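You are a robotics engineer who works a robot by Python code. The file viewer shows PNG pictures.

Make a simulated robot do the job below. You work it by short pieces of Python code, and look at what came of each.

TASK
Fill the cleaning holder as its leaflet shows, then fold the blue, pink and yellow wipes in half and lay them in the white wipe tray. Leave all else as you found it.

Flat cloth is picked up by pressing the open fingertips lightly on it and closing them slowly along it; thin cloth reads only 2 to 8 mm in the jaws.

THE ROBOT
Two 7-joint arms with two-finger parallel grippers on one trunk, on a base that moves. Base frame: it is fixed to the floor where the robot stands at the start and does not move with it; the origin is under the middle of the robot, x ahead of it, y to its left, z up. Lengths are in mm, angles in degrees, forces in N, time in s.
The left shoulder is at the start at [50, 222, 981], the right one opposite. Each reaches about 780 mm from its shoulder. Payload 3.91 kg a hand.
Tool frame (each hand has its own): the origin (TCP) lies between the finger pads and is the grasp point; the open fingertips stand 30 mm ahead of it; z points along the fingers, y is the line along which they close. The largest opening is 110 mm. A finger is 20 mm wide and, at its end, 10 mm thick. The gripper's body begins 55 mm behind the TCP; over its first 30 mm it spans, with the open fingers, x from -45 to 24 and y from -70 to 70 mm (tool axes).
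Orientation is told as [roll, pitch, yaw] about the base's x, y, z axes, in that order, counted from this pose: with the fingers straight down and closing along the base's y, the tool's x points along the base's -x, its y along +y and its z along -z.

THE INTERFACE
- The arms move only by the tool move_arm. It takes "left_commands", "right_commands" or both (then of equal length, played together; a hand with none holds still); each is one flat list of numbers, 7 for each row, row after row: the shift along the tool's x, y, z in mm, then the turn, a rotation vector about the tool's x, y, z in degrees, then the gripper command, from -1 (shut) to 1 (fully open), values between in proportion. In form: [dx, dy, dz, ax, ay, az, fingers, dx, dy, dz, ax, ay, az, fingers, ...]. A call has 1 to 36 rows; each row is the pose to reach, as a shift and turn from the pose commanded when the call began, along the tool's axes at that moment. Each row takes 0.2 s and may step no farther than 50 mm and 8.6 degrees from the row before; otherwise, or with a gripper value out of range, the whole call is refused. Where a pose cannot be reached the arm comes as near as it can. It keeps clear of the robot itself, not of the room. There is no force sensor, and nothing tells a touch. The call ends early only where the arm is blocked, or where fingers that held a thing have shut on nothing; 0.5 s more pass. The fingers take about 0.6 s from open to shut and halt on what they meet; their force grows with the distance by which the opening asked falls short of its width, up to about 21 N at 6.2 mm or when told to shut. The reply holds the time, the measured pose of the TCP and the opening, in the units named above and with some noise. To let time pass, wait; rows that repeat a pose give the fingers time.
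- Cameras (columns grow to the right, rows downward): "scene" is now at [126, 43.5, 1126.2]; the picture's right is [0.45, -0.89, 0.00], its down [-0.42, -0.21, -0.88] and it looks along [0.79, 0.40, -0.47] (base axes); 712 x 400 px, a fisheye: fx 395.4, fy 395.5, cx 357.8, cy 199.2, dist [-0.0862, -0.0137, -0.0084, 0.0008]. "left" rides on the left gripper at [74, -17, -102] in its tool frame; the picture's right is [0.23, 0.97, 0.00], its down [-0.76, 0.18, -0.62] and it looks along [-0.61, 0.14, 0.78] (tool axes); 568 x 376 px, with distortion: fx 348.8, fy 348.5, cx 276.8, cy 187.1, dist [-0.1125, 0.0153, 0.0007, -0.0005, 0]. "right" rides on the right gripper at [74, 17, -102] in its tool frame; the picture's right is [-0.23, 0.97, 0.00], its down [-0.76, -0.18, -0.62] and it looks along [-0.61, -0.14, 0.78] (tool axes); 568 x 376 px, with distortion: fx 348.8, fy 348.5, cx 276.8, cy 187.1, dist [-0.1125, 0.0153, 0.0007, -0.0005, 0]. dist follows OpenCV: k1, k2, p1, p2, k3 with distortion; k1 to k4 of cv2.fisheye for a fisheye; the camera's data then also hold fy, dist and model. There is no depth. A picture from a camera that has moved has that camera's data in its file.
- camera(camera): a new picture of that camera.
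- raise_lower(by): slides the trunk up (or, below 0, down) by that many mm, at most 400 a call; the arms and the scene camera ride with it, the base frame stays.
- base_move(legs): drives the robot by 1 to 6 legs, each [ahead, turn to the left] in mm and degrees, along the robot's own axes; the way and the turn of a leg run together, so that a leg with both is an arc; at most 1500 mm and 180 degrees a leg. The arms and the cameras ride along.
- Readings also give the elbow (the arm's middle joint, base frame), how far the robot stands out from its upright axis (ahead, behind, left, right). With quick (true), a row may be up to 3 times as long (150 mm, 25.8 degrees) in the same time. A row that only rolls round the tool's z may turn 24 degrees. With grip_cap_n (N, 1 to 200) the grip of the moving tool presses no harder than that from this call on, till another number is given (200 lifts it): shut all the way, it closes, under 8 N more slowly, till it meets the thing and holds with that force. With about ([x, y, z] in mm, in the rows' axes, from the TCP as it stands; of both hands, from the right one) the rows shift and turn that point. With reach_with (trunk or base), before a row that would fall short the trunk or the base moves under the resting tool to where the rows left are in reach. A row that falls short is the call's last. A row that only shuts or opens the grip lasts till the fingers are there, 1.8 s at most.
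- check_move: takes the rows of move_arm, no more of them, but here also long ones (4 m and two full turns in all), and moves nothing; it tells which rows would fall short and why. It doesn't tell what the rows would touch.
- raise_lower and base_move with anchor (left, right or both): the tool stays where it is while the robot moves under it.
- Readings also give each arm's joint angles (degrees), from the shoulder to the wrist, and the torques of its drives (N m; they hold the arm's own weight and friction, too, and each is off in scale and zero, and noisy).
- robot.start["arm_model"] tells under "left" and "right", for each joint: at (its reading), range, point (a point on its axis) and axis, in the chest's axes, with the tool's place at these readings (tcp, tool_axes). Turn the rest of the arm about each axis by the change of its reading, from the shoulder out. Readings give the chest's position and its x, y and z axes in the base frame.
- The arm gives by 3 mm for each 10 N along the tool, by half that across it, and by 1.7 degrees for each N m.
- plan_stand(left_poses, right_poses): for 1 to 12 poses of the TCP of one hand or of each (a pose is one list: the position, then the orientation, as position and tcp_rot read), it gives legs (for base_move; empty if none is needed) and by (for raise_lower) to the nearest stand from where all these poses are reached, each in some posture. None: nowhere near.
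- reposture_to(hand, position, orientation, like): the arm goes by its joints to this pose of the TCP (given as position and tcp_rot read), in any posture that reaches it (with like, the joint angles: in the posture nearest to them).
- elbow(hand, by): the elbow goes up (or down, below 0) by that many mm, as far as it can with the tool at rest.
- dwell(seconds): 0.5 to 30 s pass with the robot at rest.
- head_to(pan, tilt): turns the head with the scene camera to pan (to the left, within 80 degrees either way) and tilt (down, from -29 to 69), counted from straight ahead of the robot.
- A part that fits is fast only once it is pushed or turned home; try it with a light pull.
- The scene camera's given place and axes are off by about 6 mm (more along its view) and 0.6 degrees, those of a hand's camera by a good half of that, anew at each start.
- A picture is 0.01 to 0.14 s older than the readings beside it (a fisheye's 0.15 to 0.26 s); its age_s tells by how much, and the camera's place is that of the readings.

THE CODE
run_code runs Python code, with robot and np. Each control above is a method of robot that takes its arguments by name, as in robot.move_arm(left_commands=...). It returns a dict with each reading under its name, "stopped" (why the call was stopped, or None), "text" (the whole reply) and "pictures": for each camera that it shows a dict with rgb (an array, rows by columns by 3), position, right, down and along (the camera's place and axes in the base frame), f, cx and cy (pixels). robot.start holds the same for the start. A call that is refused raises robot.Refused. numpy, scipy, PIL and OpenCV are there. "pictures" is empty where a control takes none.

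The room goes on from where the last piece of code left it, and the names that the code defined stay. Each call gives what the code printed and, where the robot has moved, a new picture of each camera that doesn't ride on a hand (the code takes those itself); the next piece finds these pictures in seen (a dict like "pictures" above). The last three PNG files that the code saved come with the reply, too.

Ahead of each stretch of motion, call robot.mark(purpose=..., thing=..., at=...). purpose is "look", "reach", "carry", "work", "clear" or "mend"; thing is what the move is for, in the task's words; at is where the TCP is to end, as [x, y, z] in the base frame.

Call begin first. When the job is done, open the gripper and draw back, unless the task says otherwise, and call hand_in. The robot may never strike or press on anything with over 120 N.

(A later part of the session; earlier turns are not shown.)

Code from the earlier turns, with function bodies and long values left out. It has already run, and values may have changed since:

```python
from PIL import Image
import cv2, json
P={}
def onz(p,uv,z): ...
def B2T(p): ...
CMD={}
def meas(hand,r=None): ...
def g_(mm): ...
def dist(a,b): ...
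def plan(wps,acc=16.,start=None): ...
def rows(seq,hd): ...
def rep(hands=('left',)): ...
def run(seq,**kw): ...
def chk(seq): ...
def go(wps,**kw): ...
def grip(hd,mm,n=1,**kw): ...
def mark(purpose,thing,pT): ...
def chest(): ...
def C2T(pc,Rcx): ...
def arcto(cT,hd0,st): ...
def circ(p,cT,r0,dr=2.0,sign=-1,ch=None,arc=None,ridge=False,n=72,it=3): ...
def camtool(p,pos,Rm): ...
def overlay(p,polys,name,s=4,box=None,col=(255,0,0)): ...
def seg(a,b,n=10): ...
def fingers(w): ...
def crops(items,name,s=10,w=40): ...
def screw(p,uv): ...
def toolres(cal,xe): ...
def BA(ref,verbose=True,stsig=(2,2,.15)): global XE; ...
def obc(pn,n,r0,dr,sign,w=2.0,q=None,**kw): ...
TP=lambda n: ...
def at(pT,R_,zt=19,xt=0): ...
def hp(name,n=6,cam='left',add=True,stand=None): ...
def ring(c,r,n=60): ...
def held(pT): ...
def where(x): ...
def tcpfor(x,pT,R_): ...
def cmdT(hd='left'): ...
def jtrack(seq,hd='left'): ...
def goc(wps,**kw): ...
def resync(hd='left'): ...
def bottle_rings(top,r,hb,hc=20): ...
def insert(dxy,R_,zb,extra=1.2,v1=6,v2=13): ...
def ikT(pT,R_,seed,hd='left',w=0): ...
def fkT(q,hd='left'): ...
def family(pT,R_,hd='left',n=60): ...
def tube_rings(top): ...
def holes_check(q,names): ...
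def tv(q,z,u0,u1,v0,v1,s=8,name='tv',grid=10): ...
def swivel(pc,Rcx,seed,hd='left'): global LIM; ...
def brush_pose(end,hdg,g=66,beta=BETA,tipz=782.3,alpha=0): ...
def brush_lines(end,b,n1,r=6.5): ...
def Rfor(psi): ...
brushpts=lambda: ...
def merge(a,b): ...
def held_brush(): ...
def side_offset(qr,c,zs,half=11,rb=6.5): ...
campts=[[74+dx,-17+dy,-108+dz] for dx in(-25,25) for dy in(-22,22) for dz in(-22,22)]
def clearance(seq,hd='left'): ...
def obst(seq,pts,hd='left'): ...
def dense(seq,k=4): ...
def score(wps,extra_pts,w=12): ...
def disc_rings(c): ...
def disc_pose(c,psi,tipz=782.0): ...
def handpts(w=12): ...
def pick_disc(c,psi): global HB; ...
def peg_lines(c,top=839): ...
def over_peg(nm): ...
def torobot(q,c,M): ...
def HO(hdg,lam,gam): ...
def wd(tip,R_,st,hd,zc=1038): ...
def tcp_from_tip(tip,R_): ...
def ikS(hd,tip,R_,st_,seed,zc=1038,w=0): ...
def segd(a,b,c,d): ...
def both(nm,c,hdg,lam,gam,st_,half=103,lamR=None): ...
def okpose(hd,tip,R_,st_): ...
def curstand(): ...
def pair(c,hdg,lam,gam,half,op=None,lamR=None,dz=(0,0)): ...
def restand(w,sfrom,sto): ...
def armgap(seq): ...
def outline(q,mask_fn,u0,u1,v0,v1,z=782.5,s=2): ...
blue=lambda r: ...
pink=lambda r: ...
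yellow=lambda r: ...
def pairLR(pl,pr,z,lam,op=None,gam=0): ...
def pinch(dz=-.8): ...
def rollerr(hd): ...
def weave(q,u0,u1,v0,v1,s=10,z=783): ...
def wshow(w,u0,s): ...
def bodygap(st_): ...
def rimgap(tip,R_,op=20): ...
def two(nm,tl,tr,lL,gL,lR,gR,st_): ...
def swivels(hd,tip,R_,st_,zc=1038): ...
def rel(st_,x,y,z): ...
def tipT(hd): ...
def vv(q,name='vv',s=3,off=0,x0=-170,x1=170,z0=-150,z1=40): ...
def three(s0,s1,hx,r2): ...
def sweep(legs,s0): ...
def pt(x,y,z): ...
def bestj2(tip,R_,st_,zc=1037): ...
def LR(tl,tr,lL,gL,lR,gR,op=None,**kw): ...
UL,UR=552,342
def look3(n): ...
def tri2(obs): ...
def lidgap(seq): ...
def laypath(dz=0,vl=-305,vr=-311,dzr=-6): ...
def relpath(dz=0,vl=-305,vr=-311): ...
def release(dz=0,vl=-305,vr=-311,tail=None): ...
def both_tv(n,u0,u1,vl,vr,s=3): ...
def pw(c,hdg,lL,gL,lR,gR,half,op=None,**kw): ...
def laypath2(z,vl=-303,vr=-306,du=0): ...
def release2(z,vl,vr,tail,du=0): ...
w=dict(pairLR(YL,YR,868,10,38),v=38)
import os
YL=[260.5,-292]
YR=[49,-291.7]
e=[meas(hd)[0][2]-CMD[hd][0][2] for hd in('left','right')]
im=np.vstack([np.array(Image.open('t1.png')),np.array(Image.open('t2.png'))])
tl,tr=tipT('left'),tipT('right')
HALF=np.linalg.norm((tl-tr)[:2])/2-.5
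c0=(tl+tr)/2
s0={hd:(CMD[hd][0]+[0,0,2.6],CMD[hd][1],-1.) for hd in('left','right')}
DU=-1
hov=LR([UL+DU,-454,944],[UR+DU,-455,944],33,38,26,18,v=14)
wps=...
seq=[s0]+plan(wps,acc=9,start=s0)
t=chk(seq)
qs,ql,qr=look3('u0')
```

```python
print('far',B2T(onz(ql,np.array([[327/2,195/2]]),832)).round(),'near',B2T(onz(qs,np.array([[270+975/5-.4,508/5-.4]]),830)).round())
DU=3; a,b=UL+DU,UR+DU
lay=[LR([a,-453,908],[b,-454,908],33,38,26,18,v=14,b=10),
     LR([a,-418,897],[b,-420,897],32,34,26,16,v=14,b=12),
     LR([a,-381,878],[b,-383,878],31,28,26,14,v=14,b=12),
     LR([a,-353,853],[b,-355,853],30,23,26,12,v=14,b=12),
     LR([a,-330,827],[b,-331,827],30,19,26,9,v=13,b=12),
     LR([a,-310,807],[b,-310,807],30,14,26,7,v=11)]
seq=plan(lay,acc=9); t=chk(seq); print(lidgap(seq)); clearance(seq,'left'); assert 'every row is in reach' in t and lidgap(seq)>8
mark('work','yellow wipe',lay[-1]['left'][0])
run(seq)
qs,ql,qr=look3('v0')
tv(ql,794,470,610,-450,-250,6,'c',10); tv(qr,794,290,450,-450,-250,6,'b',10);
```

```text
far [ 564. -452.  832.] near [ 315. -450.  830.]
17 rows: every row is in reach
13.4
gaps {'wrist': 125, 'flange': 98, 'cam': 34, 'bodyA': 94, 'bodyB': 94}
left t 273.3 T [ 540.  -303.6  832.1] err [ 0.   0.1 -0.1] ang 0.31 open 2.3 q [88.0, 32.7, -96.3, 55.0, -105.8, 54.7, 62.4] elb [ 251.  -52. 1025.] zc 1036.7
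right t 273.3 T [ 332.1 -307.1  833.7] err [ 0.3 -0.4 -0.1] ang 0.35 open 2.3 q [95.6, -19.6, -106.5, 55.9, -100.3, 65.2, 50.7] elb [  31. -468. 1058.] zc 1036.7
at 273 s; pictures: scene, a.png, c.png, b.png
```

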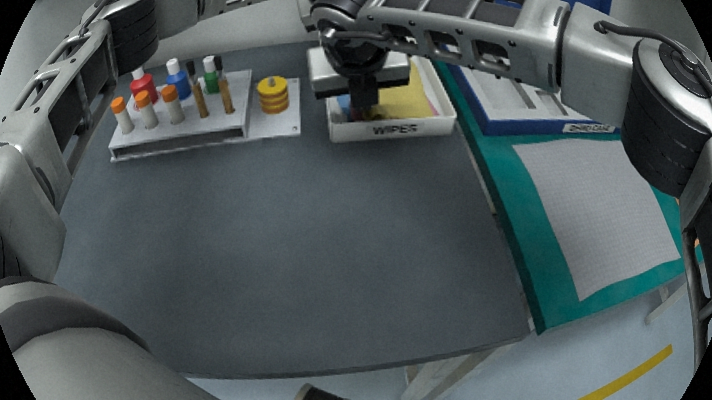

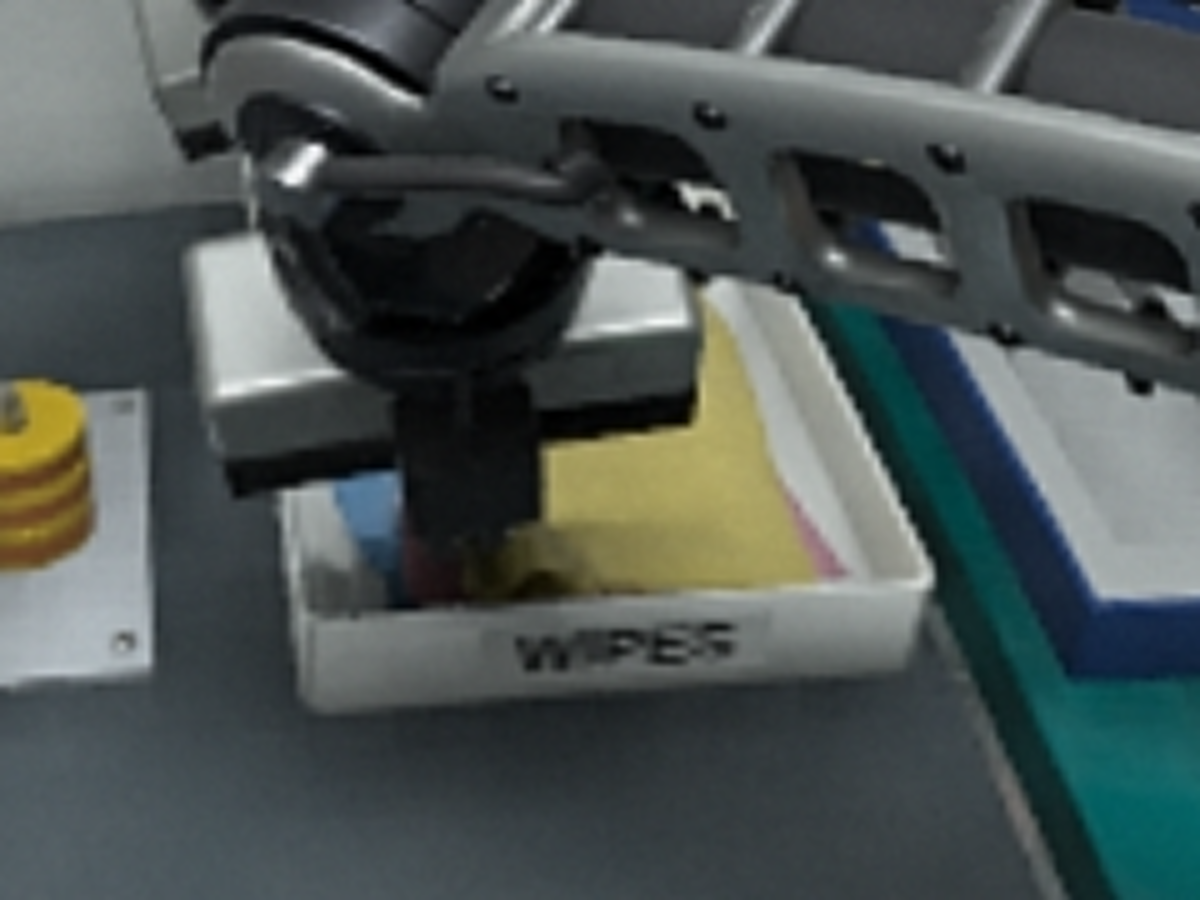

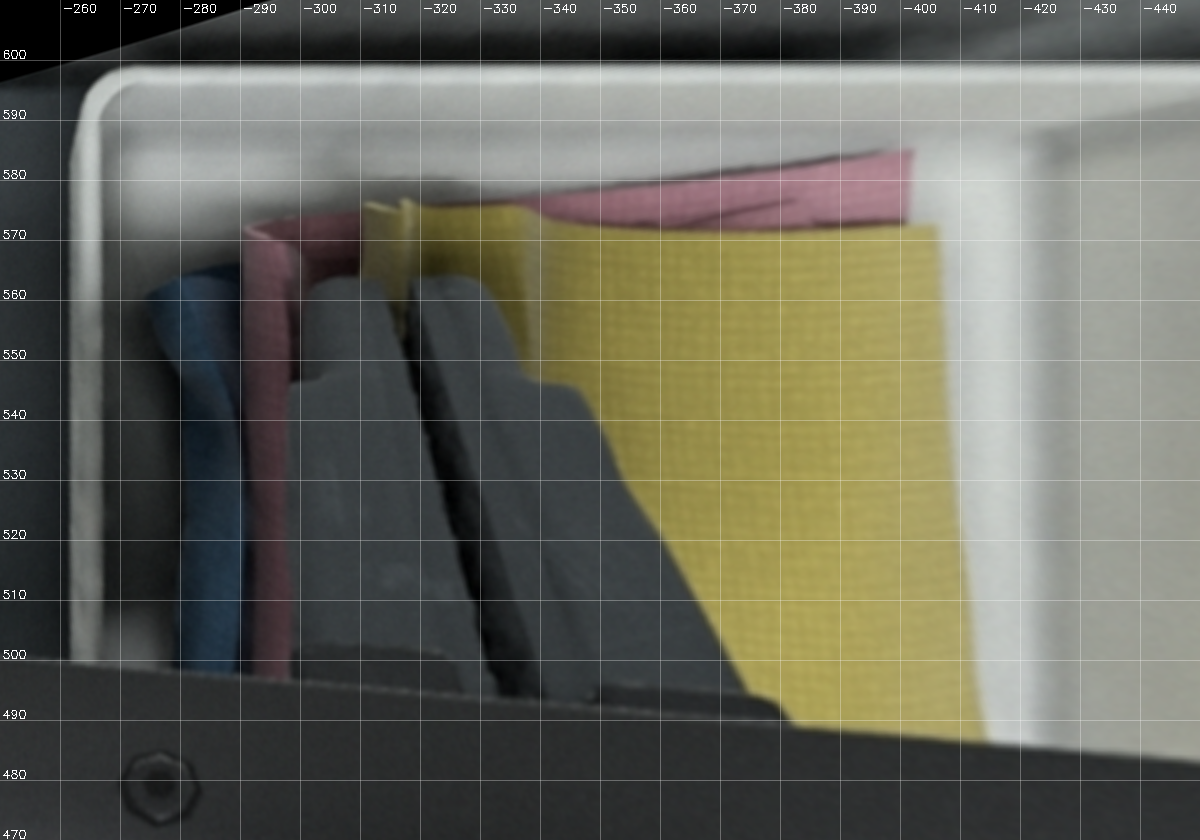

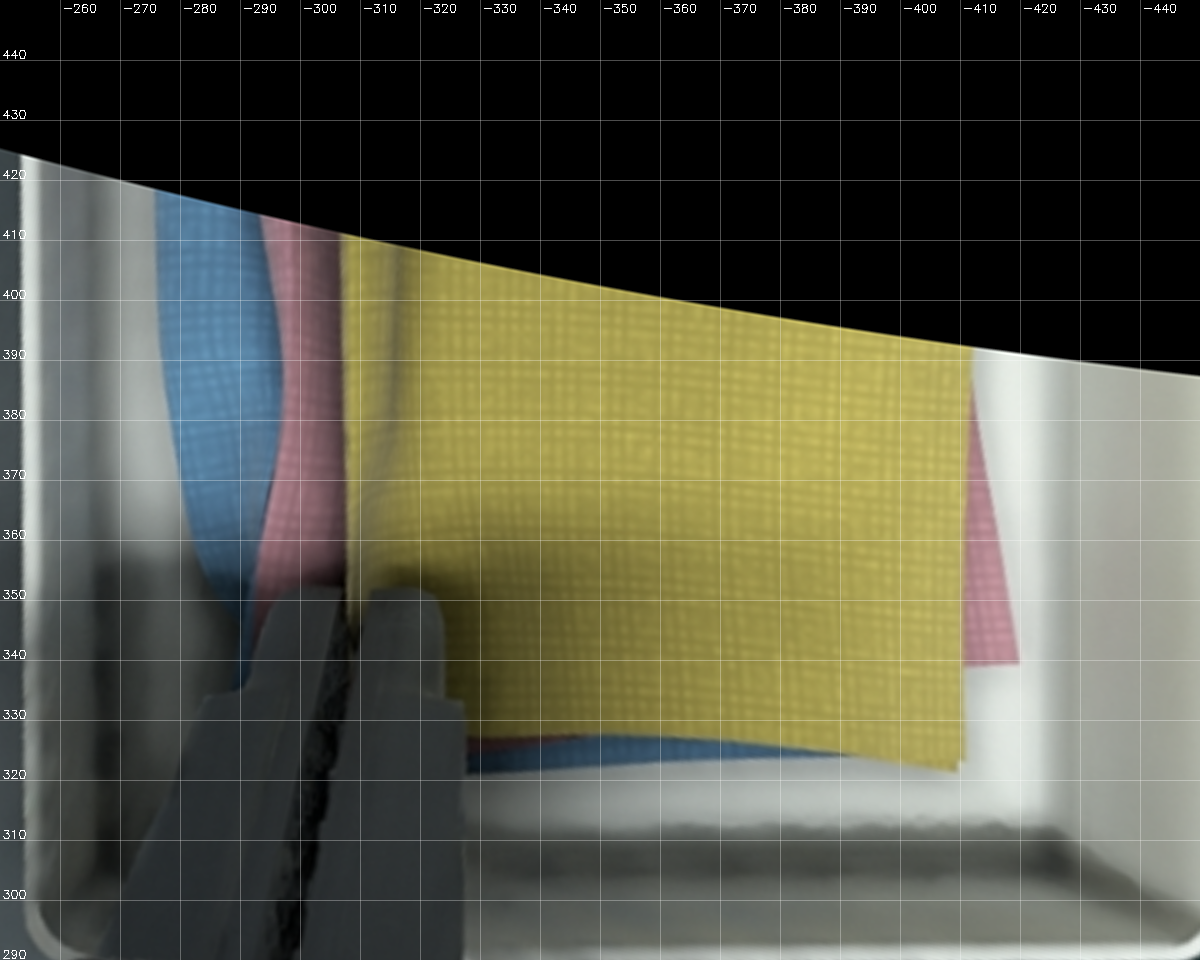

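```python
seq=release2(807,-310,-310,[LR([UL-25,-315,905],[UR-15,-320,905],26,8,24,0,op=50,v=30)],du=DU)
t=chk(seq); assert 'every row is in reach' in t
mark('clear','yellow wipe',B2T(seq[-1]['left'][0]))
run(seq)
qs,ql,qr=look3('w0')
```

```text
10 rows: every row is in reach
left t 275.8 T [ 513.6 -311.3  932.2] err [-0.2 -0.   0.5] ang 0.29 open 50.2 q [98.9, 30.1, -94.4, 55.7, -101.2, 73.2, 58.8] elb [ 248.  -64. 1077.] zc 1036.9
right t 275.8 T [ 314.9 -320.2  932.8] err [ 0.1 -0.2  0.4] ang 0.27 open 50.2 q [105.0, -11.2, -96.8, 63.2, -90.0, 71.1, 47.3] elb [  16. -506. 1109.] zc 1036.9
at 276 s; pictures: scene, a.png, b.png, c.png
```

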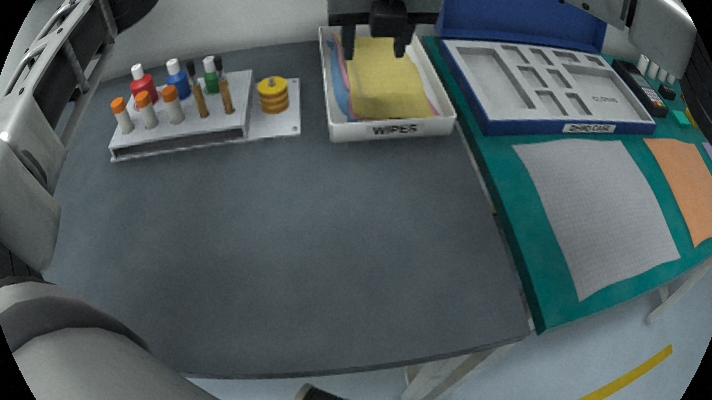

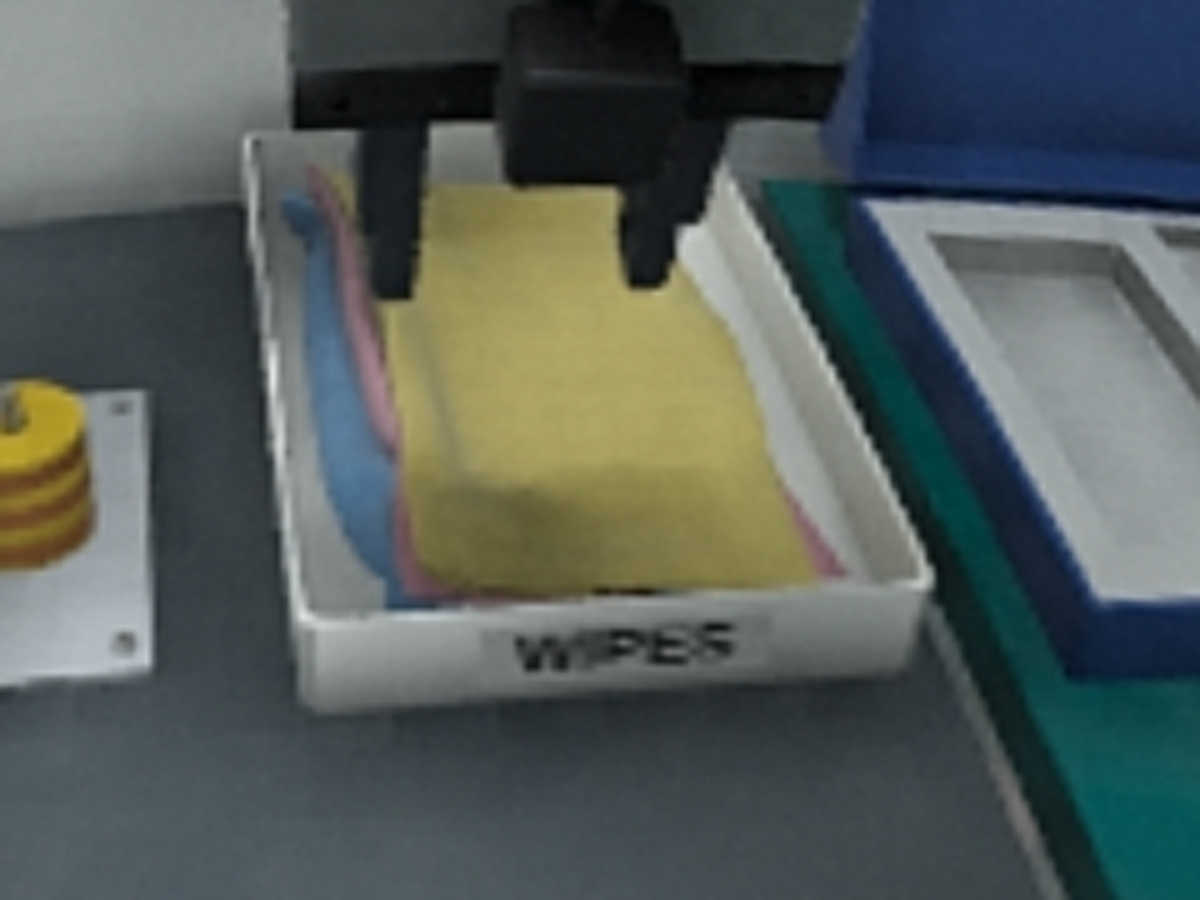

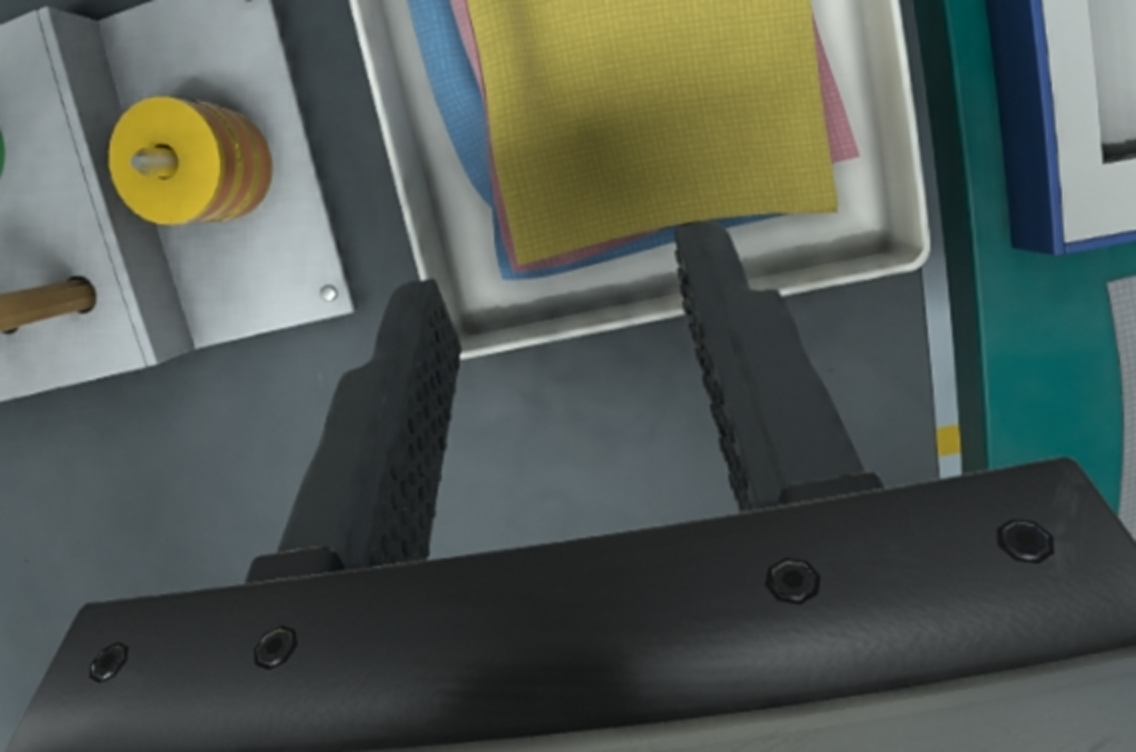

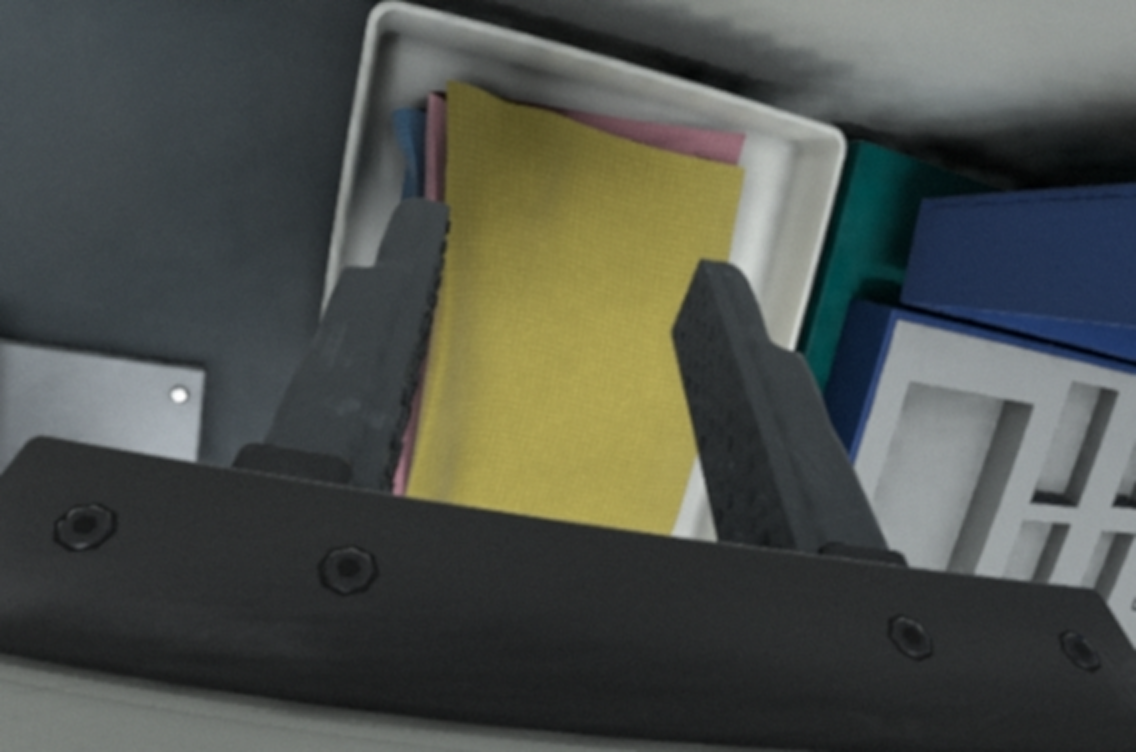

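```python
RL=HO(0,15,0); RR_=HO(-10,15,0)
w1=dict(left=(tcp_from_tip([400,-285,955],HO(0,22,4)),HO(0,22,4),80),right=(tcp_from_tip([205,-385,950],HO(-4,20,0)),HO(-4,20,0),80),v=40,b=40)
w2=dict(left=(tcp_from_tip([215,-150,960],RL),RL,110),right=(tcp_from_tip([110,-500,960],RR_),RR_,110),v=40)
seq=plan([w1,w2]); t=chk(seq); print(armgap(seq)); clearance(seq,'left'); g=obst(seq,handpts(110)+campts,'left')
assert 'every row is in reach' in t and g>30
mark('clear','wipe tray',w2['left'][0])
run(seq)
qs=hp('z0s',cam='scene',n=12)
Image.fromarray(cv2.resize(qs['rgb'][0:200,80:480],None,fx=3.6,fy=3.6,interpolation=cv2.INTER_CUBIC)).save('a.png')
Image.fromarray(cv2.resize(P['s4']['rgb'][100:280,200:520],None,fx=4,fy=4,interpolation=cv2.INTER_CUBIC)).save('b.png')
tv(qs,793,280,620,-460,-240,3,'c',20);
```

```text
12 rows: every row is in reach
51
gaps {'wrist': 148, 'flange': 124, 'cam': 60, 'bodyA': 124, 'bodyB': 124}
nearest (64.0, 7, (354.2, -123.3)) zmin 920
left t 278.6 T [ 207.8 -150.1  988.9] err [ 0.6 -0.1 -0.1] ang 0.26 open 108.2 q [118.8, 68.0, -87.9, 134.0, -77.0, 104.3, 95.3] elb [ 184.  129. 1100.] zc 1036.7
right t 278.6 T [ 101.6 -498.8  988.9] err [-0.7 -0.1 -0.1] ang 0.31 open 109.2 q [116.2, 37.9, -92.4, 114.7, -78.1, 85.5, 58.0] elb [-154. -692. 1145.] zc 1036.7
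at 279 s; pictures: scene, a.png, b.png, c.png
```

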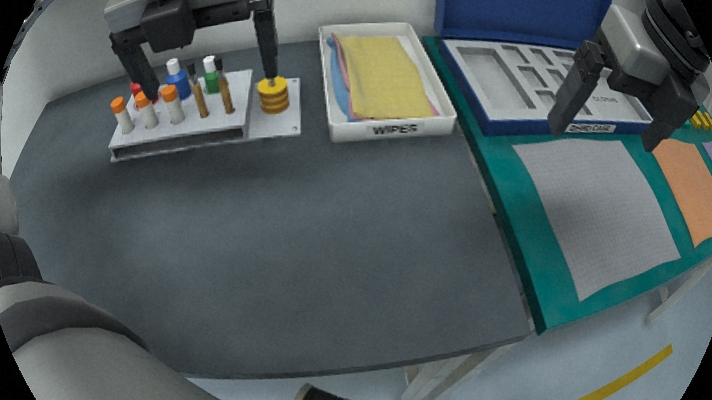

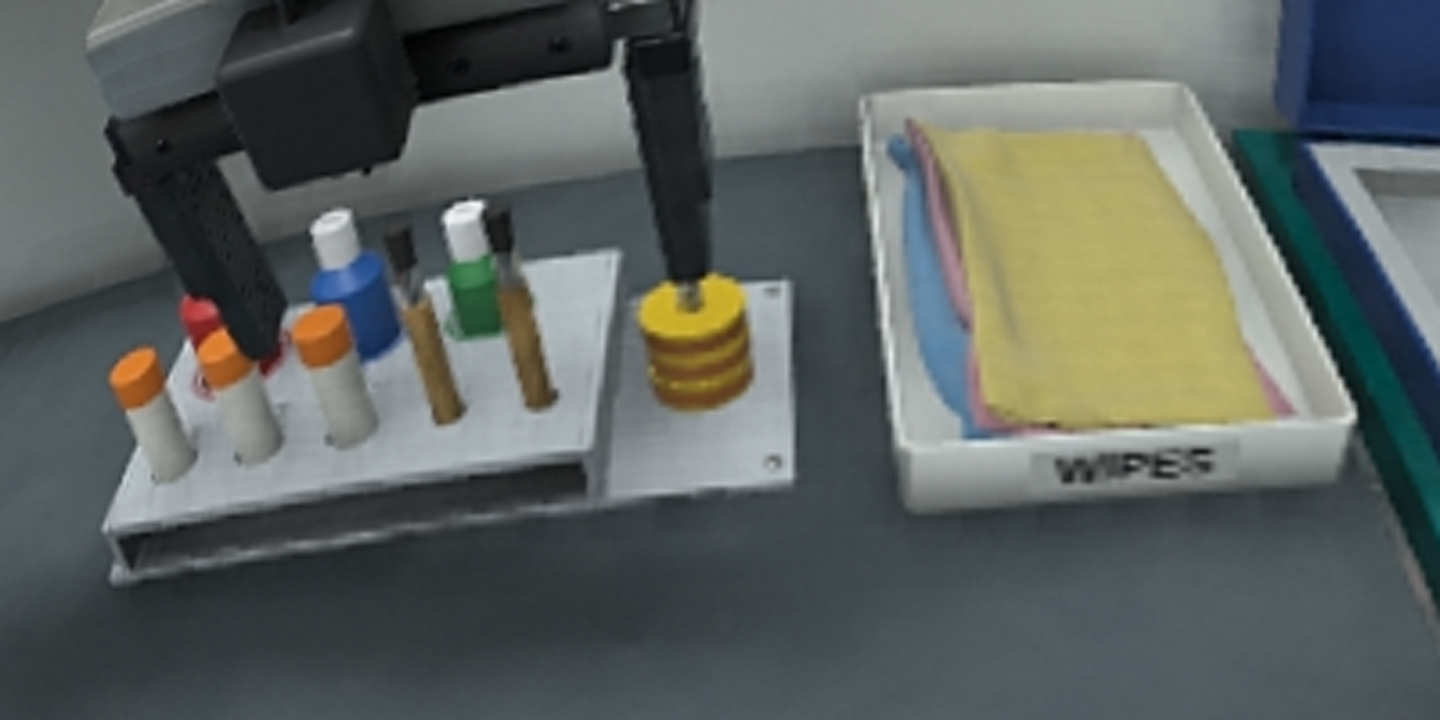

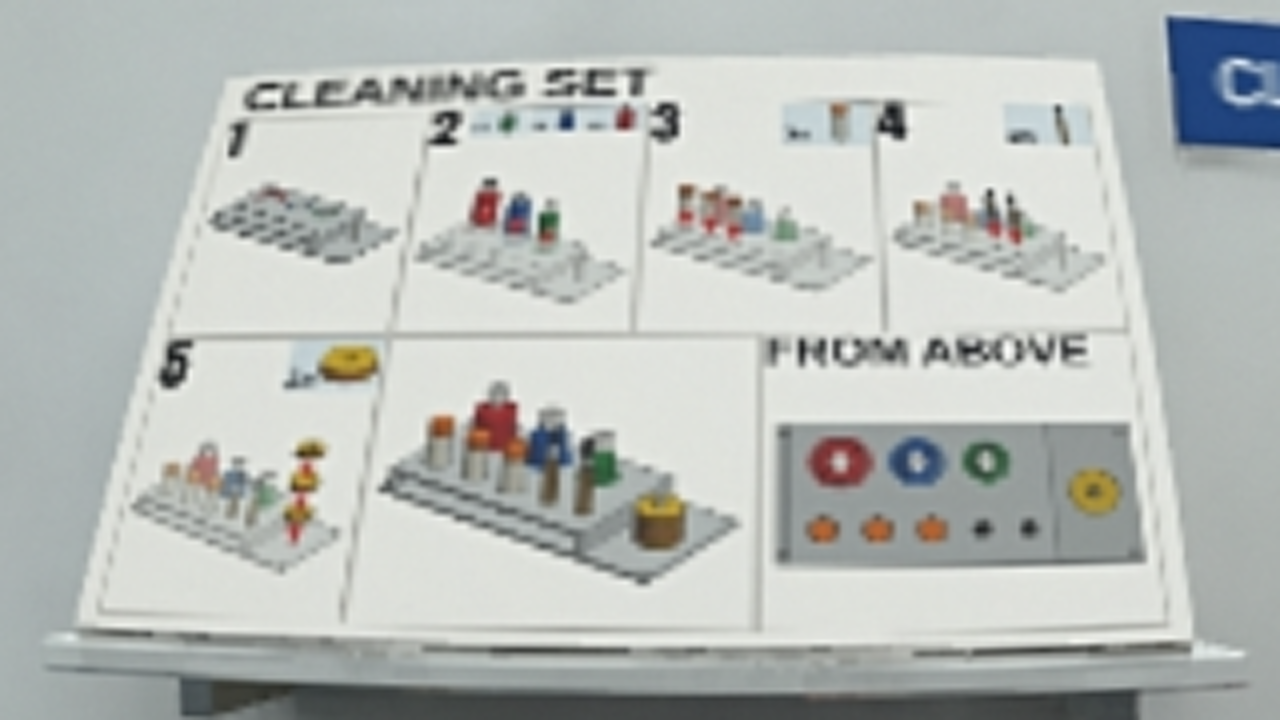

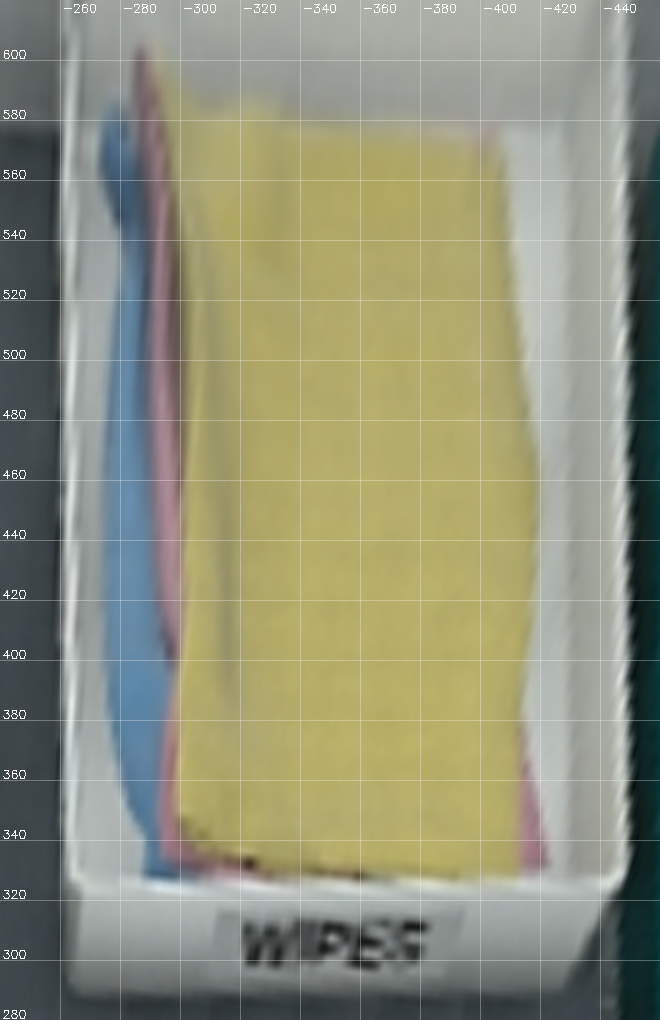

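Request:
hand_in()

```text
Handed in.
```

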